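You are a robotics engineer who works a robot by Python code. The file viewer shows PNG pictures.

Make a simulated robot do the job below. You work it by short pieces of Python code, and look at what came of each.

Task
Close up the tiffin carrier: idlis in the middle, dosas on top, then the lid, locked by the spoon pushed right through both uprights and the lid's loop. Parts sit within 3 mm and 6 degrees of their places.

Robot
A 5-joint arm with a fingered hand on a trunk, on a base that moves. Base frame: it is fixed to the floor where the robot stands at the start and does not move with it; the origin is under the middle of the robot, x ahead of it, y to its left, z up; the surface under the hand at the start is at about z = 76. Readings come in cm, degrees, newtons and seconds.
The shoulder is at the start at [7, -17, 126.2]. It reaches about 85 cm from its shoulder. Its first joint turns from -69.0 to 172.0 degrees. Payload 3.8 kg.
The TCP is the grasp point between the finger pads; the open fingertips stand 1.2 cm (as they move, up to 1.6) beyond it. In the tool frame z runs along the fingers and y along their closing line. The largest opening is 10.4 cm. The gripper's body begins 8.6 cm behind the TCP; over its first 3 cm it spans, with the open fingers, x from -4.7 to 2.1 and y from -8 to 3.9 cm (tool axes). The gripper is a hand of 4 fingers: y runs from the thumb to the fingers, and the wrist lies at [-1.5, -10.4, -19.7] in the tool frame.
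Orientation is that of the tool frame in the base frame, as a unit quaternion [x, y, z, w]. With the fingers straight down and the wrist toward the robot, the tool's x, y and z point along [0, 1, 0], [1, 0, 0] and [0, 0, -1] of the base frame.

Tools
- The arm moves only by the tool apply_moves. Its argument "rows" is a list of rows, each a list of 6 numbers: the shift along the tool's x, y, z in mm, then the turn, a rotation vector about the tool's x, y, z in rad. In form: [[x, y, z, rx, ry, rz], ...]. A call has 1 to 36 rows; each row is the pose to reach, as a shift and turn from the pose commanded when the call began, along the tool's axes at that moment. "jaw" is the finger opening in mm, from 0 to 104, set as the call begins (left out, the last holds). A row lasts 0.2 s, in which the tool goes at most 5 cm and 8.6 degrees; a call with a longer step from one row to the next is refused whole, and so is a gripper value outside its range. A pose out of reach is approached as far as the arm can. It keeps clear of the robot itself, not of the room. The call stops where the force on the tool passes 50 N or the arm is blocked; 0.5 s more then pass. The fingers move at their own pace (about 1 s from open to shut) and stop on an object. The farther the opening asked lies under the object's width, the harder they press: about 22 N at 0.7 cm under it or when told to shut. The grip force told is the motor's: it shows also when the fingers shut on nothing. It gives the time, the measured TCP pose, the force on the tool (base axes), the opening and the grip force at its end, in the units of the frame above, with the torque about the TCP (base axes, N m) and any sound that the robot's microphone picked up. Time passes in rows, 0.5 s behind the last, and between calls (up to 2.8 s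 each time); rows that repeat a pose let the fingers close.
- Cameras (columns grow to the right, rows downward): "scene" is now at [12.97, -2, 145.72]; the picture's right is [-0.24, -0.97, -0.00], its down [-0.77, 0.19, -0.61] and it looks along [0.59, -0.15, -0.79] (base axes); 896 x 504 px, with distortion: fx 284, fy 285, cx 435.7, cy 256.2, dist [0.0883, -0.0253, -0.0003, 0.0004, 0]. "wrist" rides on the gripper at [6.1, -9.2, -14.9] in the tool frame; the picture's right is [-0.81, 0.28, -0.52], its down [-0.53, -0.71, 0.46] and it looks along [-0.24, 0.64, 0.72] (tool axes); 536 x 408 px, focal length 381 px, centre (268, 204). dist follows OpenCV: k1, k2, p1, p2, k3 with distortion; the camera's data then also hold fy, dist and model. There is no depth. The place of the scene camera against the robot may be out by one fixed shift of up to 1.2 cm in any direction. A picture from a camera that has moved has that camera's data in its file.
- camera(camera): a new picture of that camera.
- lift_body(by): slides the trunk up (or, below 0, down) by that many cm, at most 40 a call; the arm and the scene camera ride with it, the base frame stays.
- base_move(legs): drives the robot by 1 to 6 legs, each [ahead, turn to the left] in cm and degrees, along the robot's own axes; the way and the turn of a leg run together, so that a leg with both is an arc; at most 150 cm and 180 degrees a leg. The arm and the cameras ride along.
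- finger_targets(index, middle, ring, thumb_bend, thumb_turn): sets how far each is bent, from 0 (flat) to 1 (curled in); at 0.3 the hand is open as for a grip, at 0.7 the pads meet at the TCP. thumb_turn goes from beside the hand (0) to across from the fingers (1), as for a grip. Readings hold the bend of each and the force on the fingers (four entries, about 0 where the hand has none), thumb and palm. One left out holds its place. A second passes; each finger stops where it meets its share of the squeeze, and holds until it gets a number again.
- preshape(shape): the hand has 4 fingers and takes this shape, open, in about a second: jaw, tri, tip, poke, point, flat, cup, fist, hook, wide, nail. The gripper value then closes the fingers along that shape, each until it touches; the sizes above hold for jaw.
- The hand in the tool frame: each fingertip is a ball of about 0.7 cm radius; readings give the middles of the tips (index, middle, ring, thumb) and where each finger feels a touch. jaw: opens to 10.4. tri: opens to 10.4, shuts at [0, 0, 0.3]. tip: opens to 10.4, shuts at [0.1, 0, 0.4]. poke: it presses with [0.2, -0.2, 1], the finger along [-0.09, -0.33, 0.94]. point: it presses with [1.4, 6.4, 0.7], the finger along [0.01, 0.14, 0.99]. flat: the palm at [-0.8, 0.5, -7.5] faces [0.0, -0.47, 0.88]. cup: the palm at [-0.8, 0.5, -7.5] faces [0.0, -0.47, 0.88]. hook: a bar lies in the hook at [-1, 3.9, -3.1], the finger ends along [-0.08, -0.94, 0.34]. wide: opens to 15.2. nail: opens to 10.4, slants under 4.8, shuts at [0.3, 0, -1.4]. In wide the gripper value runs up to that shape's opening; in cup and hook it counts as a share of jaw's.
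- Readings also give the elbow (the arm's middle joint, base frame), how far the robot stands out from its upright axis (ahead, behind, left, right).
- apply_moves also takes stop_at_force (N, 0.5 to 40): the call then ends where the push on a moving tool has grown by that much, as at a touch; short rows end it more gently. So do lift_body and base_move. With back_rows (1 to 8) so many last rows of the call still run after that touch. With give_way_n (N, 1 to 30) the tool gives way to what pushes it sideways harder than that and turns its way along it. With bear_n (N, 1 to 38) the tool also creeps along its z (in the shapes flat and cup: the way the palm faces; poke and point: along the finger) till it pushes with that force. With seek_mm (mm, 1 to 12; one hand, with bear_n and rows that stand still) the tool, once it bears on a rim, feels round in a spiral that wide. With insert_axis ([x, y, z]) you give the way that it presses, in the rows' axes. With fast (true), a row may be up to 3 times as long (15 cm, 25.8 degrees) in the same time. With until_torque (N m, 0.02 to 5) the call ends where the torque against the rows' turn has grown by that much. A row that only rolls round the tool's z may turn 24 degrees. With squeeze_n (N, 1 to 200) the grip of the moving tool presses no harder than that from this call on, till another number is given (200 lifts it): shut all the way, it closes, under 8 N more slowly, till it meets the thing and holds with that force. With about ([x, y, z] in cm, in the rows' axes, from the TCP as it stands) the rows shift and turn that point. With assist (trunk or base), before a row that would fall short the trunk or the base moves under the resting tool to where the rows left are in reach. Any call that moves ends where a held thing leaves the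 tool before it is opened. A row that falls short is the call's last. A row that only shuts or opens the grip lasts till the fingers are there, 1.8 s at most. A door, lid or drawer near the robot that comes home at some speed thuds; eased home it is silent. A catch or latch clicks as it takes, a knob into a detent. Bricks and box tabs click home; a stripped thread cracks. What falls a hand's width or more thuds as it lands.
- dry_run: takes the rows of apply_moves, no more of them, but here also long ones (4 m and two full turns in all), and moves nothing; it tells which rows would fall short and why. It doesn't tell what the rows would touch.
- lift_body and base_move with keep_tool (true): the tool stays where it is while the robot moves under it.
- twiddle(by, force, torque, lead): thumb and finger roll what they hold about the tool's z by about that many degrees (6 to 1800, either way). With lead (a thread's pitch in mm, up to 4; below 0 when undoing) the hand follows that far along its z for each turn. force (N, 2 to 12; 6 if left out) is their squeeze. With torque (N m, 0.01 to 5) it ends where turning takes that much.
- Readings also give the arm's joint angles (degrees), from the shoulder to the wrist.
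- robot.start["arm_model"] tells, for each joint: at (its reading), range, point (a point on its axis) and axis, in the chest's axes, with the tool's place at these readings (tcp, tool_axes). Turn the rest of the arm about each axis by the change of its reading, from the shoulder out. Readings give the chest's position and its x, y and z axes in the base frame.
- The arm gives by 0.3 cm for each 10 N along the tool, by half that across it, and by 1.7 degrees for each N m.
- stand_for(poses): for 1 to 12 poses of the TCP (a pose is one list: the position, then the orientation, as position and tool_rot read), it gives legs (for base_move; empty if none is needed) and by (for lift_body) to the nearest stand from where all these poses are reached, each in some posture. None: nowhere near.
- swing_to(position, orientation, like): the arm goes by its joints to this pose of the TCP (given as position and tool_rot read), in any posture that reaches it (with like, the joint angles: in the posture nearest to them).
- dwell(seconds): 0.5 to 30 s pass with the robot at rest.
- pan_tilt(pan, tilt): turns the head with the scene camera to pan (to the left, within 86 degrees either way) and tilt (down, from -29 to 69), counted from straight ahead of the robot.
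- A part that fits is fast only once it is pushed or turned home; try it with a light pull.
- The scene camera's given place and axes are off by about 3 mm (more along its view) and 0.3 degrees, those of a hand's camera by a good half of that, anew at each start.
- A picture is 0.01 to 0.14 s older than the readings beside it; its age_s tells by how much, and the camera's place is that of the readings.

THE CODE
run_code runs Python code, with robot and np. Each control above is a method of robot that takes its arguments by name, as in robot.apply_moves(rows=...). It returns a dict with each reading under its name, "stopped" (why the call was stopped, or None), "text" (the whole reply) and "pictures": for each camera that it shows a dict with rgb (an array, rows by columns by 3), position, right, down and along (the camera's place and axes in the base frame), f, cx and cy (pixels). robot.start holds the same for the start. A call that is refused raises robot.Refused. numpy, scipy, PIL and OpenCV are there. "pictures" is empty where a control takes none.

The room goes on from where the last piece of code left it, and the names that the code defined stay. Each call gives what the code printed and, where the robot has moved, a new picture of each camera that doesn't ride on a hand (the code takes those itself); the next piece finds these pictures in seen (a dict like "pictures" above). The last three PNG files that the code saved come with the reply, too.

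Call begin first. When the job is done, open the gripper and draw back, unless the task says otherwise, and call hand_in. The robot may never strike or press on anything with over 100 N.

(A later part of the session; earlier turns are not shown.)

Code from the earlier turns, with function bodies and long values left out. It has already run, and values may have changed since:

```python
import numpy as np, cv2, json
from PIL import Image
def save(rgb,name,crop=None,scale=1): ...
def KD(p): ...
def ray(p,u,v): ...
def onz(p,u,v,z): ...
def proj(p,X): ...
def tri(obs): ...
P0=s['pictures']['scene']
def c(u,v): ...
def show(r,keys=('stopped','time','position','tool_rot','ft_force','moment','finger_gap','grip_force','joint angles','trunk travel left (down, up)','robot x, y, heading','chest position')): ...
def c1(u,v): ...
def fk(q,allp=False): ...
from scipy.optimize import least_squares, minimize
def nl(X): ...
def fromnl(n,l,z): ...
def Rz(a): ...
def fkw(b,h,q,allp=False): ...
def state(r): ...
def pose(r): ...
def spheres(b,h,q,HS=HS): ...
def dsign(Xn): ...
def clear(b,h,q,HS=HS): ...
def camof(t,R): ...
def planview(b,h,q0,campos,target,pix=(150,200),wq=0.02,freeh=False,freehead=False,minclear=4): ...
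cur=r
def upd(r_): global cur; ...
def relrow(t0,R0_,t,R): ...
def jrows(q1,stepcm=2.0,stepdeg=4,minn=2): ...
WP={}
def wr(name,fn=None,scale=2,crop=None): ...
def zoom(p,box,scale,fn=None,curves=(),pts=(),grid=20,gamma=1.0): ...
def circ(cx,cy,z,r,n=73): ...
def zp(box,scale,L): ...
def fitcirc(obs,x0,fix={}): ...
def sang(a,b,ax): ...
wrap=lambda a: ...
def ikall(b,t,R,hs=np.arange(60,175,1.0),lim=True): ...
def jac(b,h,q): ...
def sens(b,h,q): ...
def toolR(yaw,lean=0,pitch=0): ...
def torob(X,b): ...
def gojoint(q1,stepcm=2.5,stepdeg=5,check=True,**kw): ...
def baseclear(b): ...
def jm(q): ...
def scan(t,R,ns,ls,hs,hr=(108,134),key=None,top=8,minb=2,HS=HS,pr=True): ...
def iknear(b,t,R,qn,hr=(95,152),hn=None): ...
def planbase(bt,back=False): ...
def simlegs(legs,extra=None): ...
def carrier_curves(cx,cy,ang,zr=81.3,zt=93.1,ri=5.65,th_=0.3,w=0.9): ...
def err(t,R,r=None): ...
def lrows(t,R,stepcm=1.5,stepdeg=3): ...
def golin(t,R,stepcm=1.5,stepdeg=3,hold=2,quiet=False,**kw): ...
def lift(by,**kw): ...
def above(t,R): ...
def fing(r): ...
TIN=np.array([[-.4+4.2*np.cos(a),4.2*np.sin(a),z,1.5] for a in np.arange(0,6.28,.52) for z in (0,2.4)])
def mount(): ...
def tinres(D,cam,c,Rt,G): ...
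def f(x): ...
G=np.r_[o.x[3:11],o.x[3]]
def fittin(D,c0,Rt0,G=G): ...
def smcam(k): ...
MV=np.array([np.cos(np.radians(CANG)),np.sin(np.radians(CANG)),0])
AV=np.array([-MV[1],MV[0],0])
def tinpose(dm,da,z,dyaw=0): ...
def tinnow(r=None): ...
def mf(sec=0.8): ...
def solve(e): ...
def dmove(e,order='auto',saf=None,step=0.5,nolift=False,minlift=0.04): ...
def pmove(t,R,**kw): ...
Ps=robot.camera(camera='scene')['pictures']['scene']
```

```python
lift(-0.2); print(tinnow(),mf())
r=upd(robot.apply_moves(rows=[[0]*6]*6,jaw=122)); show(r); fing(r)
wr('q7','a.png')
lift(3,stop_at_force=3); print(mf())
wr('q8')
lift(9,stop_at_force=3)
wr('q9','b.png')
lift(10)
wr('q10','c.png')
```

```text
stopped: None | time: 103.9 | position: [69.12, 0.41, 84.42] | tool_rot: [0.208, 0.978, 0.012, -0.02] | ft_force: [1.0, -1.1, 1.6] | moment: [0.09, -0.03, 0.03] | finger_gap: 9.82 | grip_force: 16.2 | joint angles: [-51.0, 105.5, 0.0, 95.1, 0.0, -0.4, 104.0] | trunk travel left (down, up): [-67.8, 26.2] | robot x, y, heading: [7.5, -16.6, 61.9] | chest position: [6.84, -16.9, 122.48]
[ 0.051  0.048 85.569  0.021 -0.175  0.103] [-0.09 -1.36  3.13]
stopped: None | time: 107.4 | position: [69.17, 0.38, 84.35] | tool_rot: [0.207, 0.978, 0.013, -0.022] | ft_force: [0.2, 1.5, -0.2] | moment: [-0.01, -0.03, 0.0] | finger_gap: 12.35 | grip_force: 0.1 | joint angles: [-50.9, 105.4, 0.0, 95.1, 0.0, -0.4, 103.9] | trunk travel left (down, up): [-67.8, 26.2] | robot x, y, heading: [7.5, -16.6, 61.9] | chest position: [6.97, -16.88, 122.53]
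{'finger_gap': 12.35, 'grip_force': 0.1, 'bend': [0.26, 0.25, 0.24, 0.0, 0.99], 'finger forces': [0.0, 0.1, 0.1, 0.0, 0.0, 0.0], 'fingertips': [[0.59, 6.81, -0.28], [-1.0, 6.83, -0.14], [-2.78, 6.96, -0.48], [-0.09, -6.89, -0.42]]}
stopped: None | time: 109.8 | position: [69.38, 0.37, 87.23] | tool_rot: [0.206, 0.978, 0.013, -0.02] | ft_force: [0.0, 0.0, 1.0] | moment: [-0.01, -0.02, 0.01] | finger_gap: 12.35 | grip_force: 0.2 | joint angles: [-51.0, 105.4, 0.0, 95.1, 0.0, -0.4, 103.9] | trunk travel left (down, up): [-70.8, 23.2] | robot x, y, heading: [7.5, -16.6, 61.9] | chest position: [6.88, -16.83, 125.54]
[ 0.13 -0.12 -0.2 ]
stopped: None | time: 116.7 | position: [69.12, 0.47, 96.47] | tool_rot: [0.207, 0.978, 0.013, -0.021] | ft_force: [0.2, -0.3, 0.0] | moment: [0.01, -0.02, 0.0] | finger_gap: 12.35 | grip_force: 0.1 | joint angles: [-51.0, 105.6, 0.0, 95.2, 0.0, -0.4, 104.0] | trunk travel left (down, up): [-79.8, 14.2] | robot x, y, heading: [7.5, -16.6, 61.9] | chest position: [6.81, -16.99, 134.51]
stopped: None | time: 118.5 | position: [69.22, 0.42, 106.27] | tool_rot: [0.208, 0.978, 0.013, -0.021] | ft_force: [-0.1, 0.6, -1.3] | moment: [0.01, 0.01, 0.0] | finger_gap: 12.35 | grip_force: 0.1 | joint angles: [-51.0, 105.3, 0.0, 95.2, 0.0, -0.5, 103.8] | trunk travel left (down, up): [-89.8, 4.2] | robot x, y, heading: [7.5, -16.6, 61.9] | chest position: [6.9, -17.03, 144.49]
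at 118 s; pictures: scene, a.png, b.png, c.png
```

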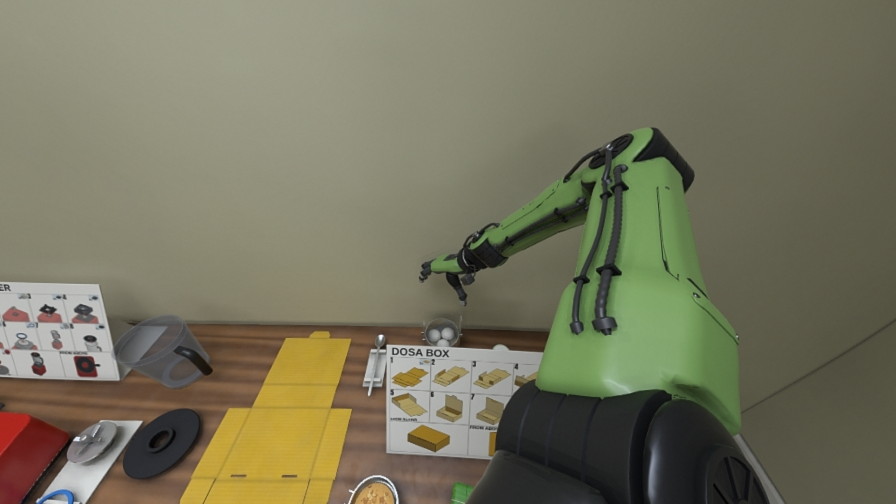

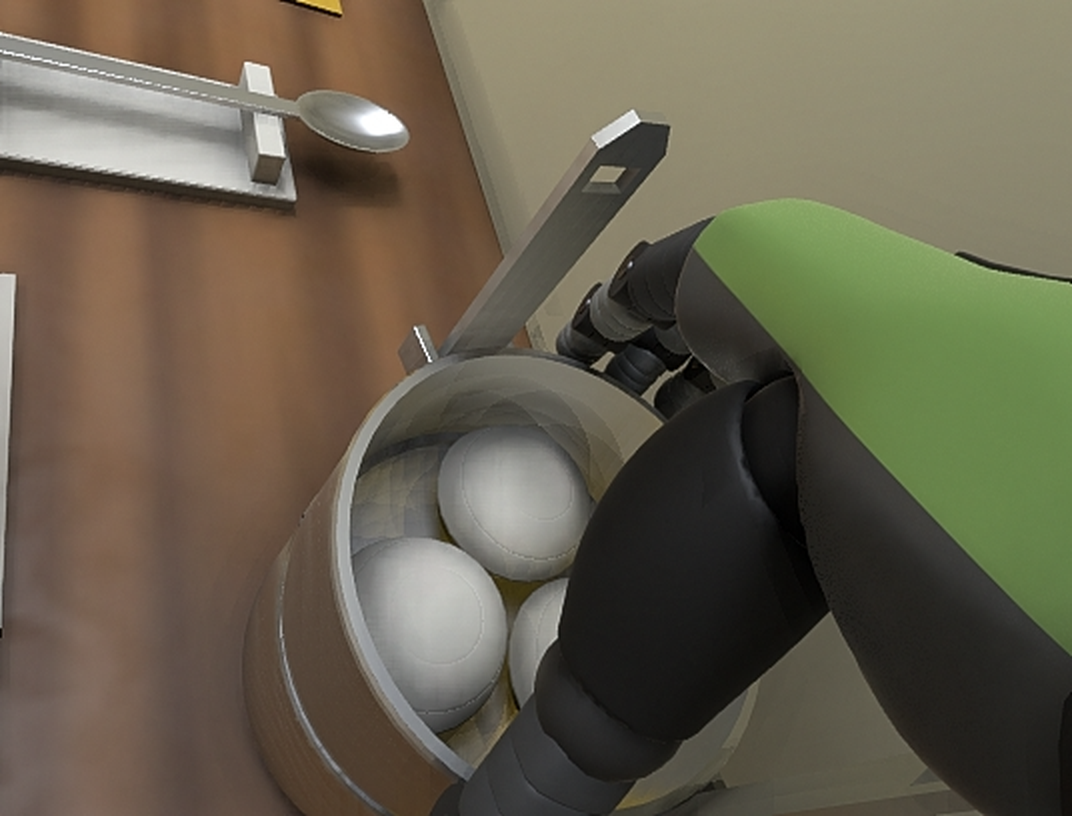

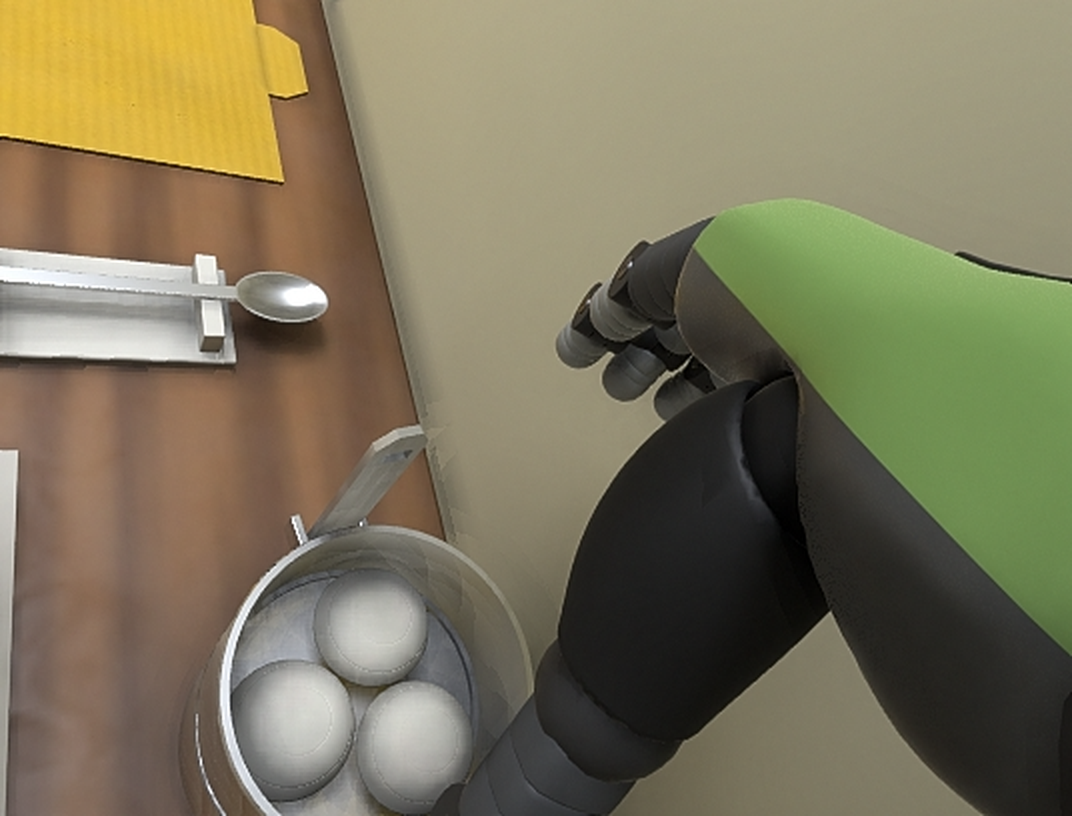

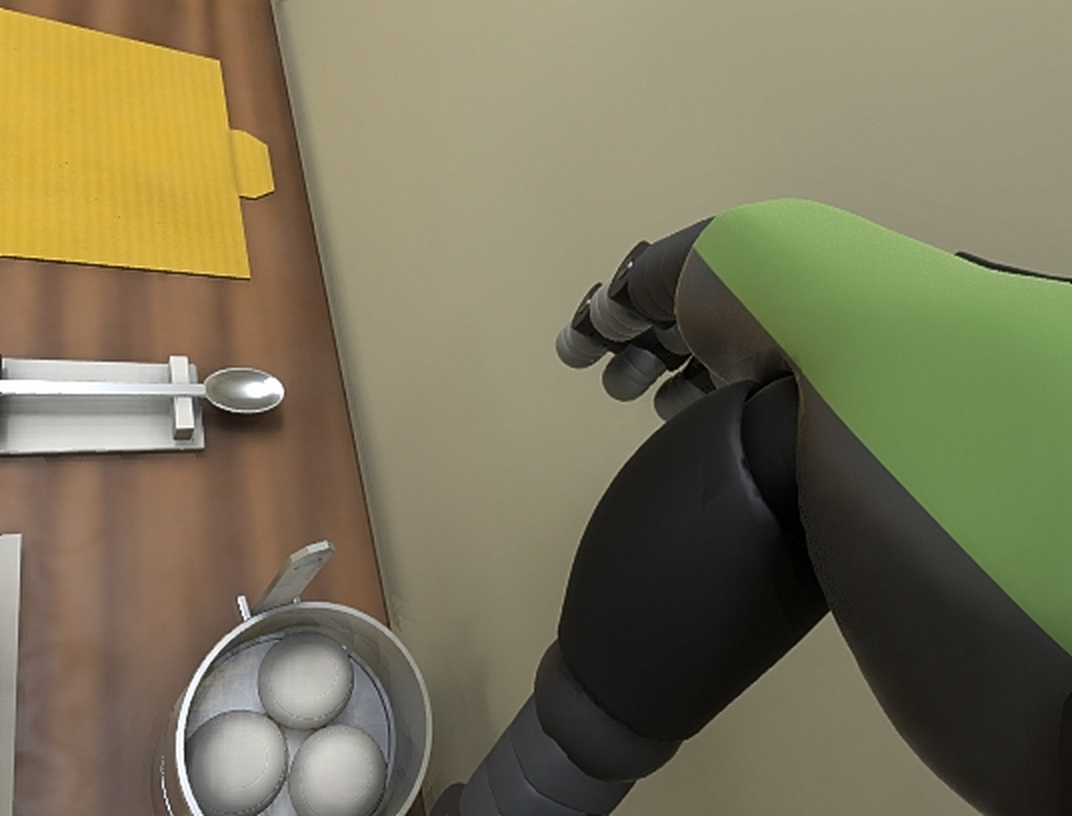

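```python
BPL=np.array([6.9,-16.85,62.]); QPL=np.array([-51.2,105.5,95.2,-0.5,104.])
Ld=[c(*x) for x in [(252,890),(275,825),(320,780),(362,768),(420,790),(452,850),(440,915),(395,975),(335,995),(275,965)]]
x,e=fitcirc([(P0,Ld)],[26,6,81,5.5],{2:81.0});print(x,e); DOS=x
Ee=[onz(P0,*c(*a),80.6) for a in [(235,880),(234,929),(466,828),(469,875)]];d=(Ee[0]+Ee[1]-Ee[2]-Ee[3]);print(np.degrees(np.arctan2(d[1],d[0])))
b,h,q=state(cur)
for hd in (20,30,40,50,62):
  for D in (0,-10,-20,-30,-40,-50):
    bb=np.r_[BPL[:2]+D*np.array([np.cos(np.radians(hd)),np.sin(np.radians(hd))]),0]
    for hd2 in range(20,100,10):
        bb[2]=hd2
        for hh,qq in ikall(bb,np.r_[DOS[:2],79.6],toolR(45,2),np.arange(108,135,1.)):
            if jm(qq)>8 and np.abs(qq-q).max()<22: print(hd,D,hd2,round(hh,1),qq.round(0),sens(bb,hh,qq)[0].round(1),round(baseclear(bb),1))
```

```text
[26.62   6.058 81.     5.567] 0.05447618303821764
86.88324823314461
at 118 s; pictures: none, as the robot has not moved
```

```python
_=scan(np.r_[DOS[:2],79.6],toolR(40.2,2),np.arange(-45,0,5),np.arange(-40,30,5),np.arange(0,80,10),hr=(112,135),key=lambda x:np.hypot(x['n']-3.6,x['l']+18)+np.abs(x['q']-QPL).max()*.5,top=14)
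```

```text
206
    sign=4.9 wall=41.7 bc=29.9 n=-30 l=0 hd=70 h=128.8 q=[-51.  74. 105. -31.  99.] sh=[-0.2 -1.1  1.   0.5 -0.2  0.1] sj=3.8 jm=15.0
    sign=4.9 wall=41.7 bc=22.9 n=-25 l=5 hd=60 h=126.8 q=[-51.  74. 115. -35.  91.] sh=[-0.2 -1.2  1.   0.5 -0.2  0.1] sj=3.8 jm=15.0
    sign=4.9 wall=41.7 bc=25.5 n=-20 l=-5 hd=50 h=113.8 q=[-59. 144. 138. -55. 153.] sh=[ 0.2  0.2  1.  -0.9  0.1 -0.4] sj=4.2 jm=3.0
    sign=4.9 wall=41.7 bc=25.5 n=-20 l=-5 hd=70 h=124.7 q=[-49.  67. 128. -55.  91.] sh=[-0.1 -3.9  1.   2.2 -1.1  0.4] sj=16.4 jm=16.0
    sign=4.9 wall=41.7 bc=34.0 n=-35 l=0 hd=70 h=126.8 q=[-54.  84.  98. -24. 109.] sh=[-0.2 -0.8  1.   0.2 -0.   0.1] sj=2.9 jm=12.0
    sign=4.9 wall=41.7 bc=29.1 n=-25 l=-5 hd=50 h=114.7 q=[-58. 141. 128. -45. 150.] sh=[ 0.1 -0.   1.  -0.8  0.1 -0.4] sj=3.4 jm=6.0
    sign=4.9 wall=41.7 bc=22.9 n=-25 l=5 hd=40 h=113.0 q=[-52. 130. 128. -36. 131.] sh=[ 0.1 -0.6  1.  -0.4  0.3 -0.1] sj=3.4 jm=14.0
    sign=4.9 wall=41.7 bc=22.7 n=-15 l=-10 hd=70 h=125.3 q=[-34.  38. 132. -69.  60.] sh=[ 1.8  0.5  1.  -0.7  2.   0.7] sj=4.2 jm=12.0
    sign=4.9 wall=41.7 bc=29.1 n=-25 l=-5 hd=70 h=124.1 q=[-54.  83. 121. -47. 108.] sh=[ 0.3 -1.1  1.   0.4  0.1  0.2] sj=6.0 jm=12.0
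    sign=4.9 wall=41.7 bc=32.5 n=-25 l=-10 hd=60 h=118.4 q=[-65. 136. 125. -50. 154.] sh=[ 0.1  0.3  1.  -0.9  0.  -0.4] sj=3.7 jm=1.0
    sign=4.9 wall=41.7 bc=32.9 n=-30 l=-5 hd=70 h=124.2 q=[-57.  91. 112. -38. 117.] sh=[ 0.1 -0.7  1.   0.1  0.2  0.1] sj=4.1 jm=9.0
    sign=4.9 wall=41.7 bc=36.2 n=-30 l=-10 hd=70 h=121.8 q=[-62. 110. 114. -41. 136.] sh=[ 0.2 -0.2  1.  -0.4  0.2 -0.1] sj=3.8 jm=4.0
    sign=4.9 wall=41.7 bc=29.9 n=-30 l=0 hd=50 h=116.2 q=[-56. 125. 118. -34. 134.] sh=[ 0.  -0.4  1.  -0.4  0.2 -0.1] sj=3.0 jm=10.0
    sign=4.9 wall=41.7 bc=16.0 n=-20 l=10 hd=50 h=124.9 q=[-52.  75. 123. -37.  84.] sh=[-0.2 -1.3  1.   0.4 -0.2  0.1] sj=3.6 jm=14.0
at 118 s; pictures: none, as the robot has not moved
```

```python
lift(3)
def standfor(q,t,yaw):
    t0,R0_=fk(np.array(q,float)); y0=np.degrees(np.arctan2(R0_[1,1],R0_[0,1])); hd=yaw-y0
    return np.r_[(np.array(t)-Rz(hd)@t0)[:2],hd],t[2]-t0[2]
bt,ht=standfor(QPL,np.r_[DOS[:2],79.6],40.2);print(bt,ht)
legs=planbase(bt,back=True);print(legs,simlegs(legs))
m=simlegs(legs)[1]; assert m['sign']>3 and m['wall']>1 and m['base']>3
r=upd(robot.base_move(legs=legs[:1]));show(r)
b,h,q=state(cur)
r=upd(robot.base_move(legs=[legs[1],[0,float(bt[2]-b[2])]]));show(r)
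robot.pan_tilt(pan=-40,tilt=45)
wr('d0','a.png')
```

```text
stopped: None | time: 119.3 | position: [69.21, 0.43, 109.36] | tool_rot: [0.207, 0.978, 0.012, -0.02] | ft_force: [-0.2, 0.8, -0.2] | moment: [-0.01, -0.04, 0.01] | finger_gap: 12.35 | grip_force: 0.0 | joint angles: [-51.0, 105.4, 0.0, 95.2, 0.0, -0.4, 103.9] | trunk travel left (down, up): [-92.8, 1.2] | robot x, y, heading: [7.5, -16.6, 62.0] | chest position: [6.86, -16.86, 147.61]
[-36.874  17.659  36.241] 117.85116942813322
[[0, -100.28437143850897], [-55.715443389302514, 0], [0, 74.52489306671816]] (array([-36.874,  17.659,  36.241]), {'sign': 7.7, 'wall': 1.3, 'table': 32.2, 'base': 6.3})
stopped: None | time: 123.8 | position: [12.18, -81.32, 109.44] | tool_rot: [0.885, 0.465, 0.025, -0.004] | ft_force: [-0.7, 0.7, -0.4] | moment: [0.02, 0.0, -0.01] | finger_gap: 12.35 | grip_force: 0.1 | joint angles: [-50.9, 105.4, 0.0, 95.1, 0.0, -0.3, 103.9] | trunk travel left (down, up): [-92.8, 1.2] | robot x, y, heading: [7.27, -17.15, -38.5] | chest position: [6.8, -16.83, 147.45]
stopped: None | time: 130.4 | position: [27.12, 6.81, 109.43] | tool_rot: [0.419, 0.908, 0.018, -0.018] | ft_force: [0.5, 0.3, 0.4] | moment: [-0.02, 0.0, 0.02] | finger_gap: 12.35 | grip_force: 0.1 | joint angles: [-51.0, 105.5, 0.0, 95.2, 0.0, -0.4, 104.0] | trunk travel left (down, up): [-92.8, 1.2] | robot x, y, heading: [-36.29, 18.27, 36.3] | chest position: [-36.54, 18.06, 147.52]
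at 132 s; pictures: scene, a.png
```

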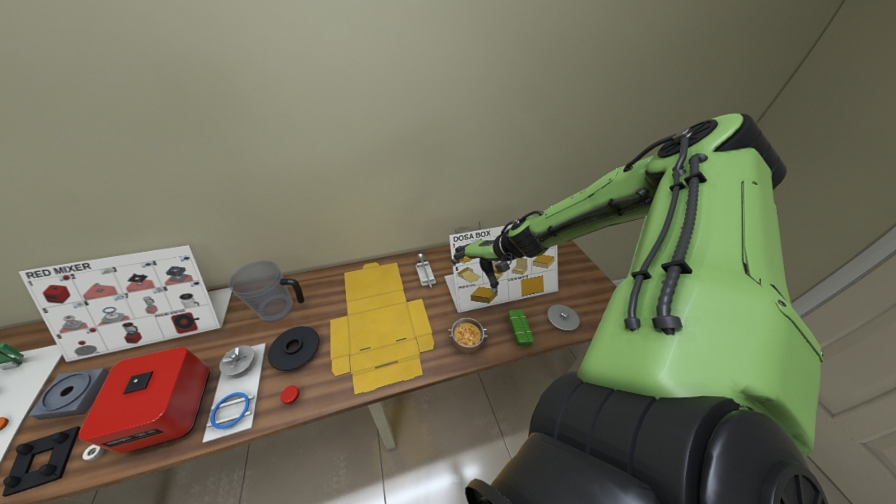

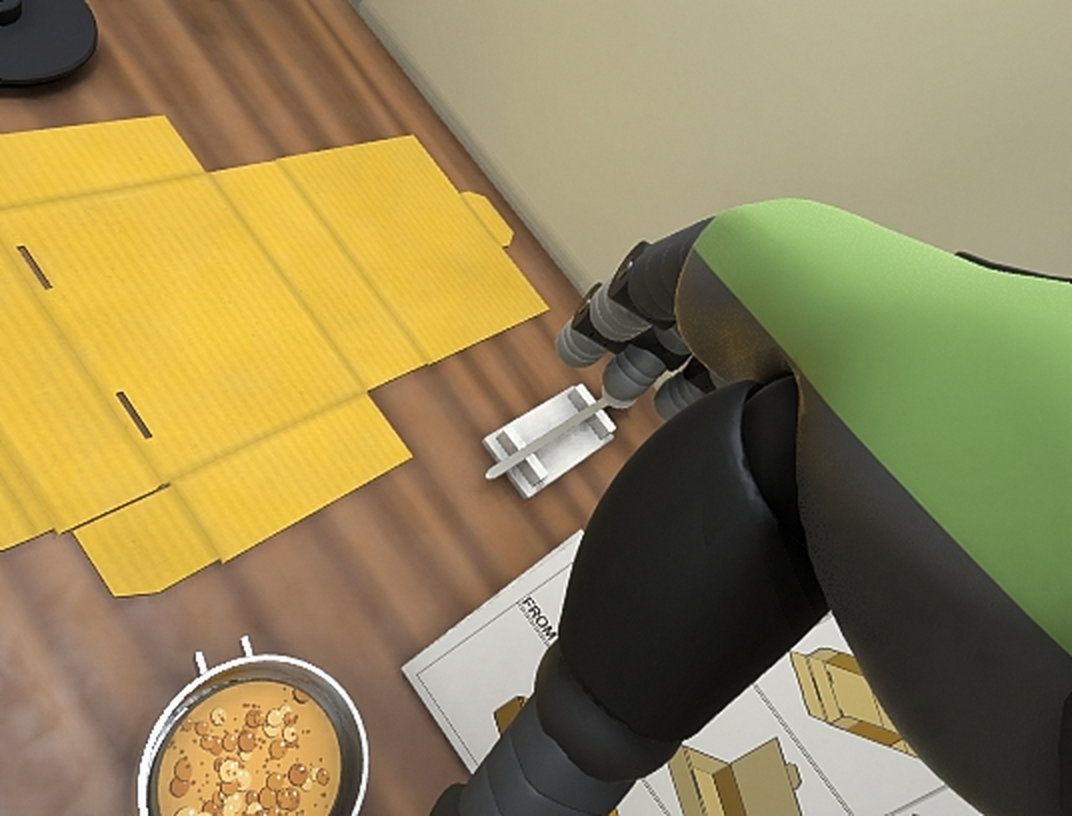

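```python
r=upd(robot.apply_moves(rows=[[0]*6]*4,jaw=135))
lift(-22.5)
wr('d1')
zoom(WP['d1'],(100,205,310,408),5,'a.png',curves=[circ(*DOS)])
zoom(WP['d0'],(55,305,200,408),7,'b.png',curves=[circ(*DOS)])
```

```text
stopped: None | time: 136.0 | position: [27.15, 6.96, 87.06] | tool_rot: [0.419, 0.908, 0.016, -0.017] | ft_force: [0.3, -0.7, 0.9] | moment: [0.0, -0.01, 0.0] | finger_gap: 13.55 | grip_force: 0.1 | joint angles: [-51.0, 105.6, 0.0, 95.1, 0.0, -0.4, 104.0] | trunk travel left (down, up): [-70.3, 23.7] | robot x, y, heading: [-36.29, 18.27, 36.3] | chest position: [-36.67, 18.14, 124.93]
at 136 s; pictures: scene, a.png, b.png
```

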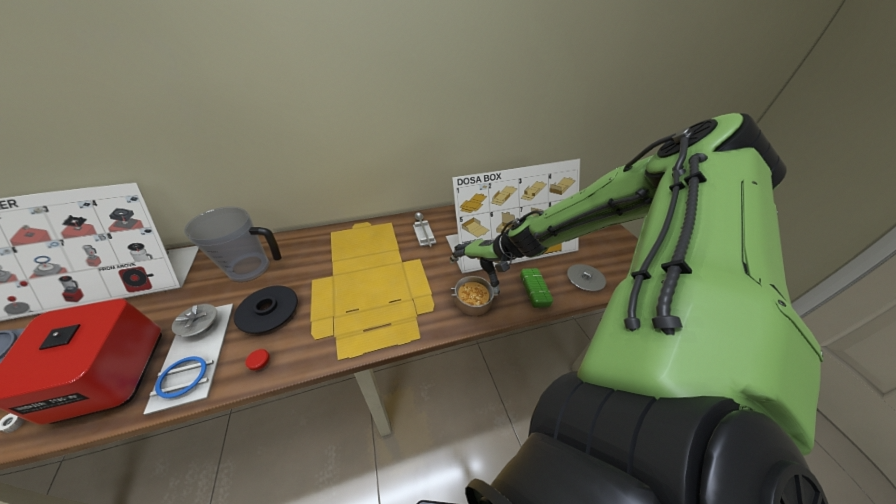

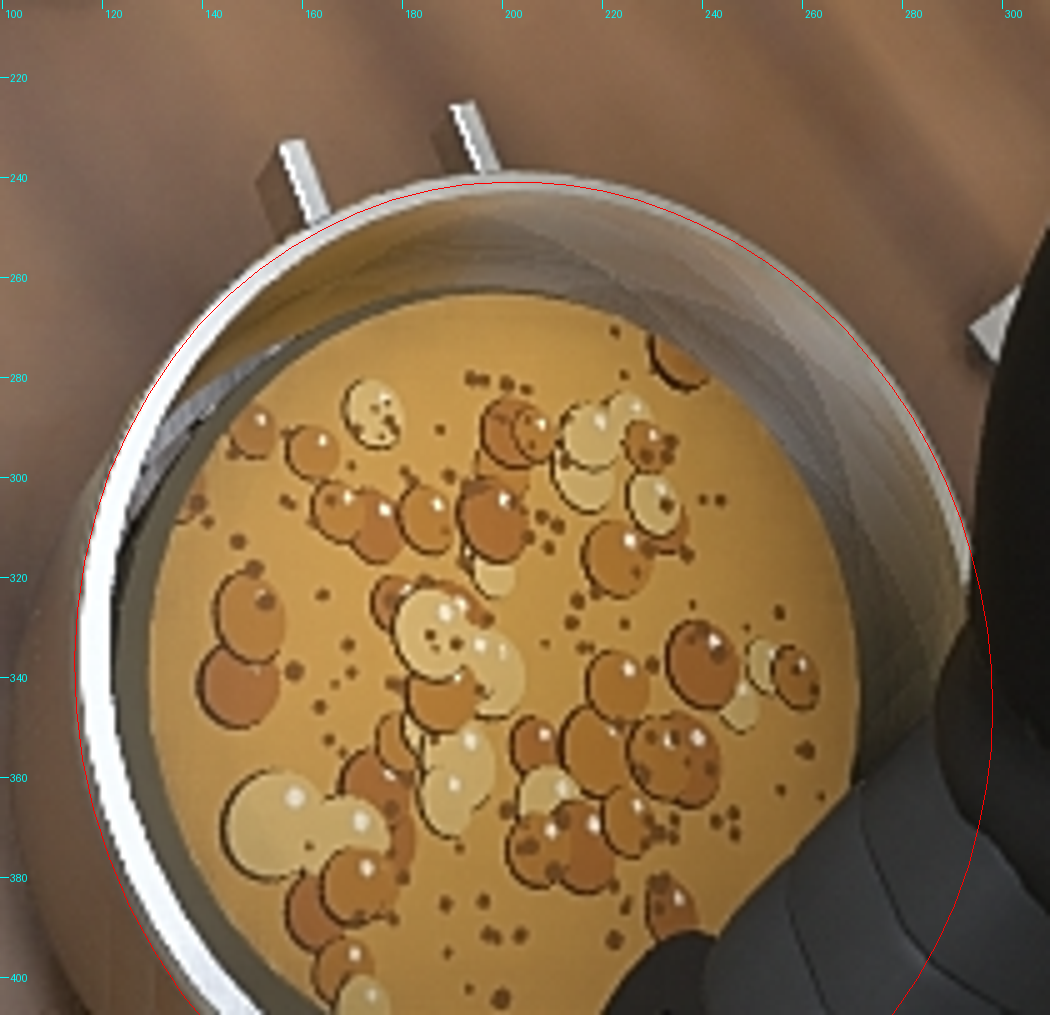

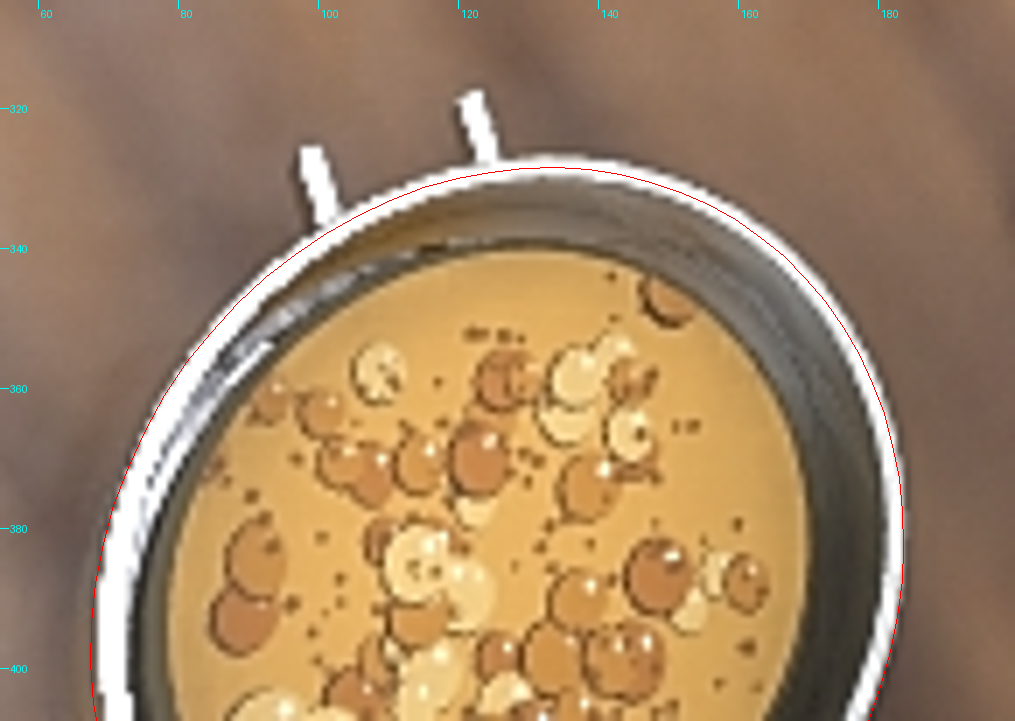

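```python
bx=(100,205)
Dd=dict(out=zp(bx,5,[(510,170),(400,186),(260,265),(150,400),(85,580),(80,700),(110,850),(180,980),(680,203),(820,300),(930,450)]),tips=zp(bx,5,[(279,143),(303,140),(450,103),(473,101)]),tipb=zp(bx,5,[(254,184),(431,143)]))
cm=smcam('d1')
o=least_squares(lambda x:tinres(Dd,cm,np.r_[x[:2],81.06],Rz(x[2]),G),[26.6,6,-3]);print(o.x,np.sqrt(np.mean(o.fun**2)))
dx=o.x
Rg=toolR(dx[2]+43.3,2); tg=np.r_[dx[:2],79.7]+0.45*Rg[:,0]*[1,1,0]-0.1*Rg[:,1]
pmove(tg+[0,0,6],Rg); print(err(tg+[0,0,6],Rg))
lift(-3,stop_at_force=4); wr('d2'); print(err(tg,Rg))
zoom(WP['d2'],(0,0,536,408),2,'a.png',curves=[circ(*dx[:2],81.06,5.56)],grid=50)
```

```text
[26.737  6.252 -3.401] 0.042766179495284856
[ 0.082  0.043  0.15  -0.337  0.262 -0.191]
stopped: None | time: 140.0 | position: [26.27, 6.48, 82.64] | tool_rot: [0.421, 0.907, 0.011, -0.015] | ft_force: [0.3, 0.8, 0.4] | moment: [-0.02, 0.03, 0.02] | finger_gap: 13.55 | grip_force: 0.0 | joint angles: [-51.7, 104.8, 0.0, 96.2, 0.0, -2.2, 103.1] | trunk travel left (down, up): [-66.8, 27.2] | robot x, y, heading: [-36.29, 18.27, 36.3] | chest position: [-36.58, 18.16, 121.68]
[ 0.102  0.053 -2.94  -0.339  0.263 -0.295]
at 140 s; pictures: scene, a.png
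```

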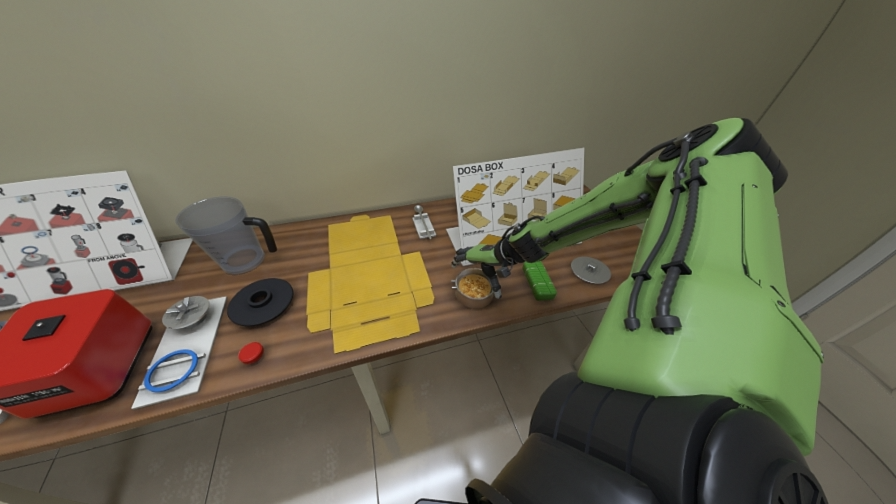

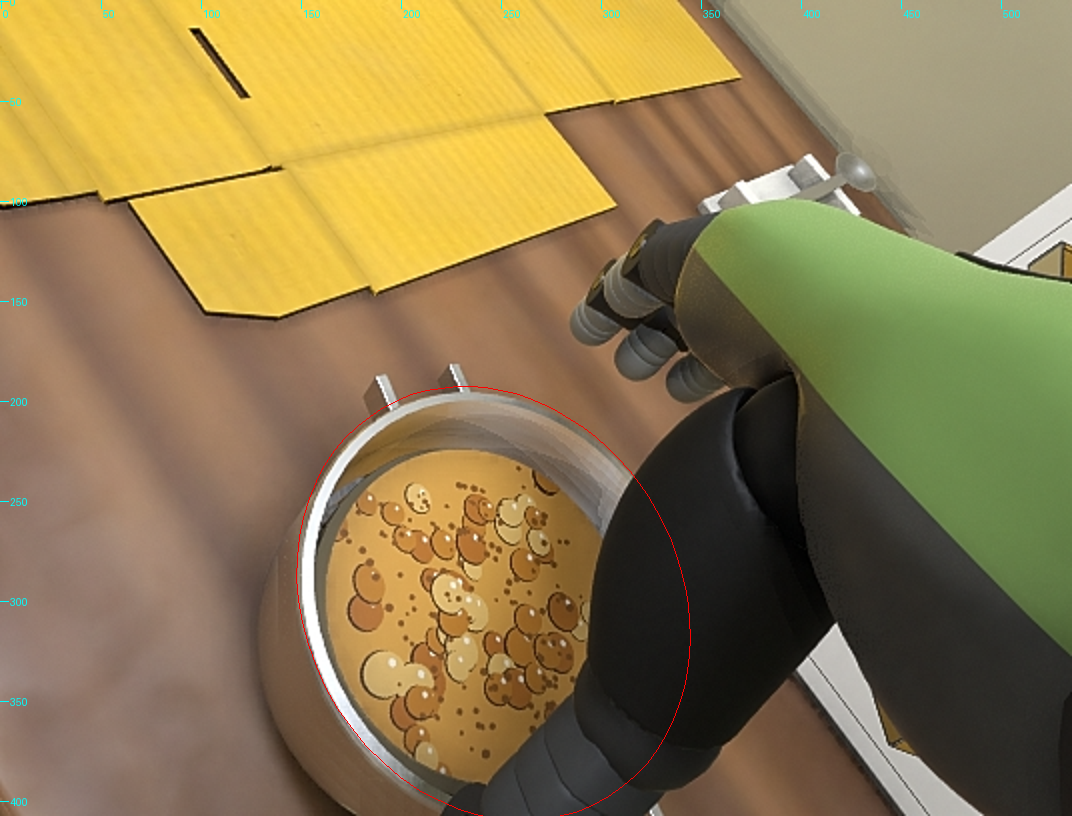

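```python
dmove(np.r_[0.08,0.08,0,0,0,0],nolift=True)
lift(79.7-cur['position'][2],stop_at_force=4)
r=upd(robot.apply_moves(rows=[[0]*6]*4,jaw=120))
r=upd(robot.apply_moves(rows=[[0]*6]*8,jaw=90,squeeze_n=7)); show(r); fing(r)
r=upd(robot.apply_moves(rows=[[0]*6]*5,jaw=90,squeeze_n=16)); show(r); fing(r)
wr('d3')
lift(3); print(mf()); fing(cur)
wr('d4')
a=np.hstack([np.array(zoom(WP[k],(130,140,400,408),2.6)) for k in('d3','d4')]); Image.fromarray(a).save('a.png')
```

```text
stopped: None | time: 143.2 | position: [26.35, 6.49, 79.73] | tool_rot: [0.422, 0.906, 0.01, -0.016] | ft_force: [0.0, 0.9, -1.4] | moment: [0.04, -0.02, 0.01] | finger_gap: 13.55 | grip_force: 0.0 | joint angles: [-51.8, 105.0, 0.0, 96.2, 0.0, -2.2, 103.4] | trunk travel left (down, up): [-63.9, 30.1] | robot x, y, heading: [-36.29, 18.27, 36.3] | chest position: [-36.59, 18.15, 118.57]
stopped: None | time: 147.2 | position: [26.41, 6.66, 79.67] | tool_rot: [0.421, 0.907, 0.01, -0.015] | ft_force: [-1.1, -0.2, 2.8] | moment: [0.09, -0.13, 0.05] | finger_gap: 10.8 | grip_force: 7.6 | joint angles: [-51.8, 105.2, 0.0, 96.1, 0.0, -2.1, 103.5] | trunk travel left (down, up): [-63.9, 30.1] | robot x, y, heading: [-36.29, 18.27, 36.3] | chest position: [-36.65, 18.09, 118.67]
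{'finger_gap': 10.8, 'grip_force': 7.6, 'bend': [0.29, 0.3, 0.33, 0.35, 0.97], 'finger forces': [6.3, 0.9, 1.3, 0.0, 8.2, 0.1], 'fingertips': [[0.67, 6.15, 0.12], [-1.1, 5.98, 0.3], [-2.69, 5.6, 0.02], [-0.06, -6.3, -0.07]], 'touch': [[0.67, 5.34, -1.16], [-1.09, 5.36, 0.31], [-2.56, 5.03, 0.04], [0.02, -5.39, -1.22]]}
stopped: None | time: 148.4 | position: [26.45, 6.55, 79.92] | tool_rot: [0.421, 0.907, 0.01, -0.016] | ft_force: [-2.3, -1.6, 6.2] | moment: [0.08, -0.02, 0.03] | finger_gap: 9.95 | grip_force: 16.3 | joint angles: [-51.8, 105.3, 0.0, 96.0, 0.0, -1.9, 103.6] | trunk travel left (down, up): [-63.9, 30.1] | robot x, y, heading: [-36.29, 18.27, 36.2] | chest position: [-36.77, 18.1, 118.58]
{'finger_gap': 9.95, 'grip_force': 16.3, 'bend': [0.28, 0.29, 0.32, 0.36, 0.97], 'finger forces': [14.5, 4.7, 3.7, 0.0, 24.9, 0.0], 'fingertips': [[0.62, 6.24, 0.06], [-1.09, 6.09, 0.29], [-2.84, 5.68, -0.03], [0.12, -5.85, 0.13]], 'touch': [[0.59, 5.51, -1.09], [-1.03, 5.6, 0.39], [-2.64, 5.23, -0.08], [0.02, -5.19, -1.24]]}
stopped: None | time: 149.5 | position: [26.32, 6.44, 82.7] | tool_rot: [0.422, 0.907, 0.007, -0.016] | ft_force: [0.1, -0.4, -1.9] | moment: [0.0, -0.02, -0.01] | finger_gap: 9.98 | grip_force: 15.8 | joint angles: [-52.1, 105.4, 0.0, 96.1, 0.0, -2.1, 103.7] | trunk travel left (down, up): [-66.9, 27.1] | robot x, y, heading: [-36.28, 18.27, 36.3] | chest position: [-36.49, 18.12, 121.69]
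[ 0.15  0.07 -2.36]
{'finger_gap': 9.99, 'grip_force': 15.9, 'bend': [0.29, 0.29, 0.32, 0.36, 0.98], 'finger forces': [12.0, 4.6, 4.1, 0.0, 20.6, 0.0], 'fingertips': [[0.75, 6.18, 0.15], [-1.09, 6.09, 0.29], [-2.77, 5.64, 0.03], [-0.12, -5.93, 0.12]], 'touch': [[0.68, 5.41, -1.01], [-0.96, 5.62, 0.39], [-2.61, 5.35, 0.0], [-0.11, -5.17, -1.08]]}
at 150 s; pictures: scene, a.png
```

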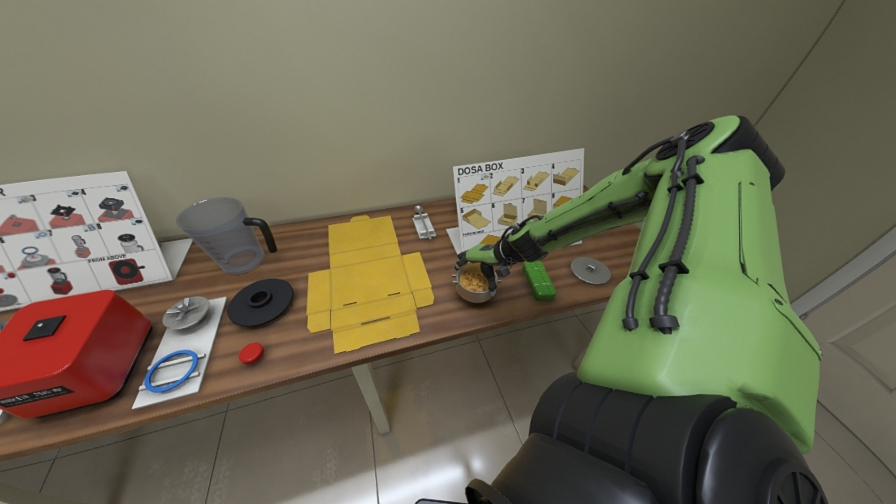

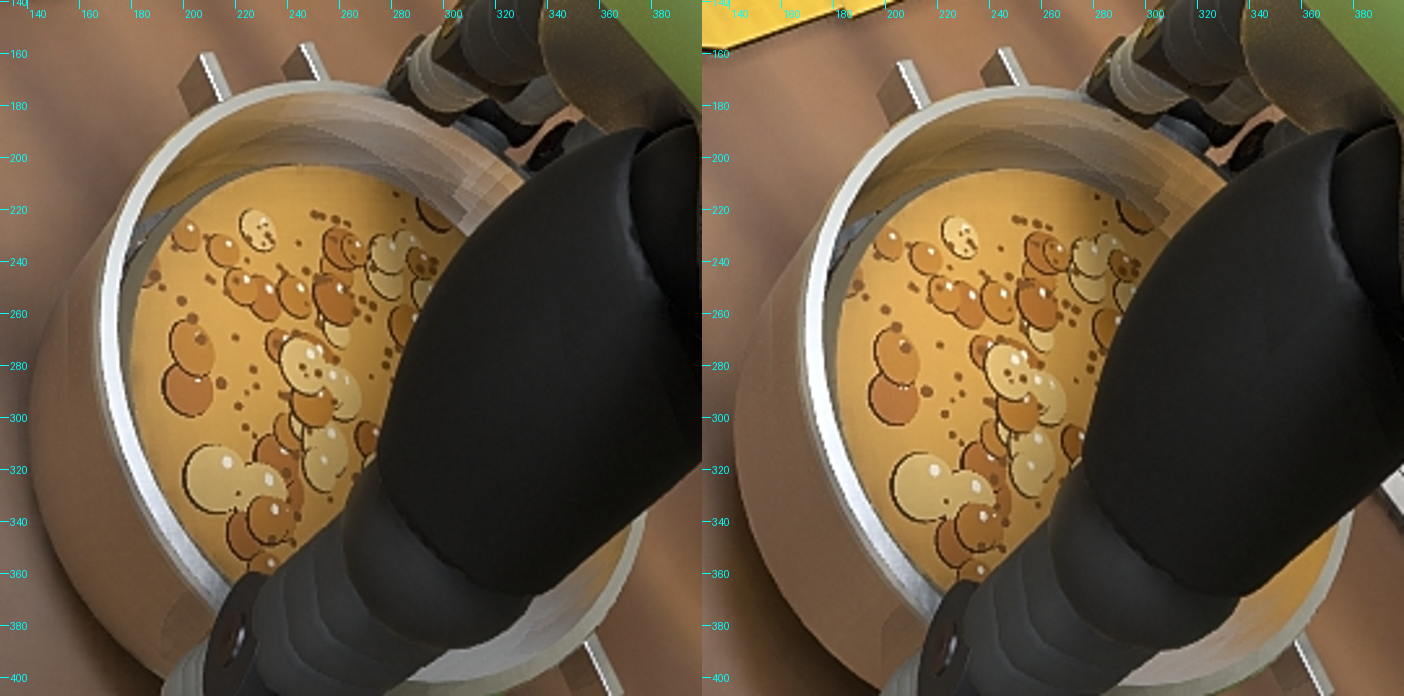

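```python
lift(26)
QRET=np.array([-52.0,104.0,99.3,-5.4,102.6])
gojoint(QRET,stepcm=1,stepdeg=2)
legs=planbase(BPL);print(legs,simlegs(legs,TIN))
r=upd(robot.base_move(legs=legs[:1]));show(r)
b,h,q=state(cur); print('dir',np.degrees(np.arctan2(*(BPL[:2]-b[:2])[::-1])),b[2])
r=upd(robot.base_move(legs=[legs[1]]));show(r); fing(r)
b,h,q=state(cur); print(nl(np.r_[b[:2],0]),simlegs([[0,62-b[2]]],TIN))
```

```text
stopped: None | time: 153.7 | position: [26.36, 6.49, 108.77] | tool_rot: [0.423, 0.906, 0.009, -0.017] | ft_force: [0.7, -0.4, -1.4] | moment: [-0.02, 0.01, 0.02] | finger_gap: 9.93 | grip_force: 16.3 | joint angles: [-52.0, 105.1, 0.0, 96.2, 0.0, -2.3, 103.7] | trunk travel left (down, up): [-92.9, 1.1] | robot x, y, heading: [-36.29, 18.27, 36.3] | chest position: [-36.47, 18.06, 147.79]
stopped: None | time: 155.4 | position: [24.88, 7.14, 108.06] | tool_rot: [0.424, 0.906, 0.007, -0.016] | ft_force: [0.7, -0.7, -1.7] | moment: [0.0, -0.03, -0.01] | finger_gap: 9.86 | grip_force: 16.2 | joint angles: [-52.1, 104.2, 0.0, 99.4, 0.0, -5.6, 102.8] | trunk travel left (down, up): [-92.9, 1.1] | robot x, y, heading: [-36.29, 18.27, 36.3] | chest position: [-36.49, 18.08, 147.77]
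[[0, -75.13490625854047], [55.70275576665844, 0], [0, 100.83490625854051]] (array([  6.9 , -16.85,  62.  ]), {'sign': 3.2, 'wall': 3.4, 'table': 28.2, 'base': 6.0})
stopped: None | time: 159.2 | position: [-30.92, -44.1, 108.09] | tool_rot: [0.886, 0.464, 0.017, -0.008] | ft_force: [-0.1, -0.8, -2.8] | moment: [0.03, -0.04, 0.03] | finger_gap: 9.99 | grip_force: 15.6 | joint angles: [-52.0, 104.4, 0.0, 99.4, 0.0, -5.5, 102.9] | trunk travel left (down, up): [-92.9, 1.1] | robot x, y, heading: [-36.58, 17.77, -38.3] | chest position: [-36.51, 18.13, 147.59]
dir -38.86204480723556 -38.3
stopped: None | time: 162.2 | position: [12.95, -78.29, 108.06] | tool_rot: [0.885, 0.465, 0.017, -0.01] | ft_force: [-0.1, -0.2, -2.1] | moment: [0.04, 0.01, 0.01] | finger_gap: 9.98 | grip_force: 16.2 | joint angles: [-52.1, 104.4, 0.0, 99.4, 0.0, -5.5, 103.0] | trunk travel left (down, up): [-93.0, 1.0] | robot x, y, heading: [7.03, -15.88, -38.0] | chest position: [7.13, -16.21, 147.76]
{'finger_gap': 9.98, 'grip_force': 16.2, 'bend': [0.29, 0.29, 0.32, 0.36, 0.97], 'finger forces': [10.9, 4.8, 4.6, 0.0, 19.8, 0.1], 'fingertips': [[0.54, 6.13, 0.16], [-1.06, 5.97, 0.3], [-2.87, 5.63, 0.04], [-0.03, -5.96, 0.07]], 'touch': [[0.53, 5.43, -0.91], [-1.13, 5.64, 0.26], [-2.59, 5.24, 0.08], [-0.04, -5.31, -1.11]]}
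[  3.996 -17.252   0.   ] (array([  7.13, -16.21,  62.  ]), {'sign': 3.3, 'wall': 3.1, 'table': 28.2, 'base': 5.7})
at 162 s; pictures: scene
```

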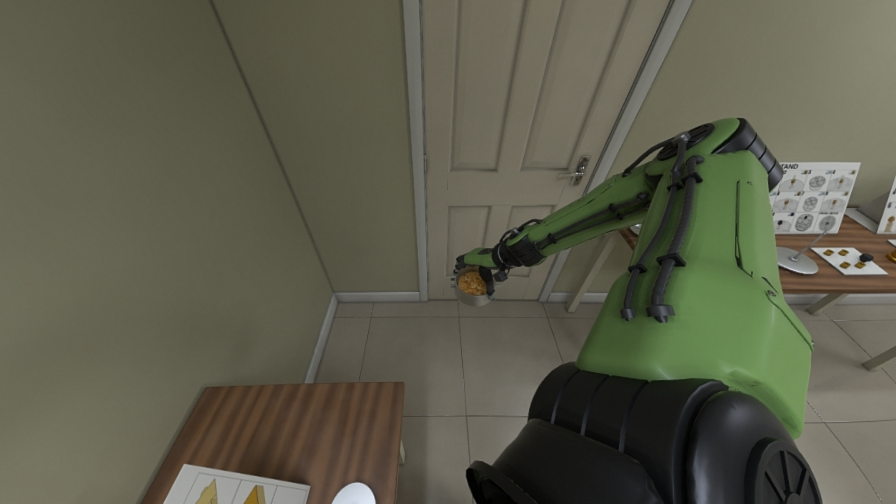

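```python
r=upd(robot.base_move(legs=[[0,85]]));show(r)
r=upd(robot.base_move(legs=[[0,61.5-r['robot x, y, heading'][2]]]));show(r); fing(r)
robot.pan_tilt(pan=-48,tilt=42)
lift(-9.5)
wr('e0')
zoom(WP['e0'],(135,145,395,408),4,'b.png',gamma=.8)
print(tinnow())
```

```text
stopped: None | time: 166.3 | position: [69.4, -16.5, 108.14] | tool_rot: [0.346, 0.938, 0.007, -0.017] | ft_force: [0.3, 0.2, -2.4] | moment: [0.01, 0.0, 0.03] | finger_gap: 9.96 | grip_force: 15.9 | joint angles: [-52.0, 104.2, 0.0, 99.4, 0.0, -5.5, 102.8] | trunk travel left (down, up): [-93.0, 1.0] | robot x, y, heading: [6.98, -15.87, 46.2] | chest position: [6.96, -16.07, 147.69]
stopped: None | time: 168.1 | position: [67.34, 0.13, 108.24] | tool_rot: [0.217, 0.976, 0.004, -0.018] | ft_force: [0.5, -1.1, -1.7] | moment: [0.01, 0.01, 0.01] | finger_gap: 9.96 | grip_force: 15.8 | joint angles: [-52.1, 104.1, 0.0, 99.5, 0.0, -5.6, 102.7] | trunk travel left (down, up): [-93.1, 0.9] | robot x, y, heading: [6.74, -15.78, 61.9] | chest position: [6.99, -15.8, 147.74]
{'finger_gap': 9.96, 'grip_force': 15.8, 'bend': [0.29, 0.3, 0.32, 0.36, 0.97], 'finger forces': [10.2, 4.4, 4.1, 0.0, 18.7, 0.0], 'fingertips': [[0.69, 6.1, 0.27], [-1.06, 5.97, 0.3], [-2.87, 5.63, 0.04], [-0.03, -5.96, 0.07]], 'touch': [[0.7, 5.47, -0.91], [-1.01, 5.58, 0.29], [-2.58, 5.32, 0.1], [-0.01, -5.16, -1.06]]}
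stopped: None | time: 170.8 | position: [67.24, 0.22, 98.89] | tool_rot: [0.217, 0.976, 0.004, -0.018] | ft_force: [-1.0, 0.7, -2.7] | moment: [0.0, 0.0, 0.02] | finger_gap: 9.96 | grip_force: 16.3 | joint angles: [-52.1, 104.2, 0.0, 99.5, 0.0, -5.6, 102.8] | trunk travel left (down, up): [-83.6, 10.4] | robot x, y, heading: [6.74, -15.78, 61.9] | chest position: [6.9, -15.94, 138.36]
[ -1.764   0.58  100.042  -1.02    0.159  -0.799]
at 171 s; pictures: scene, b.png
```

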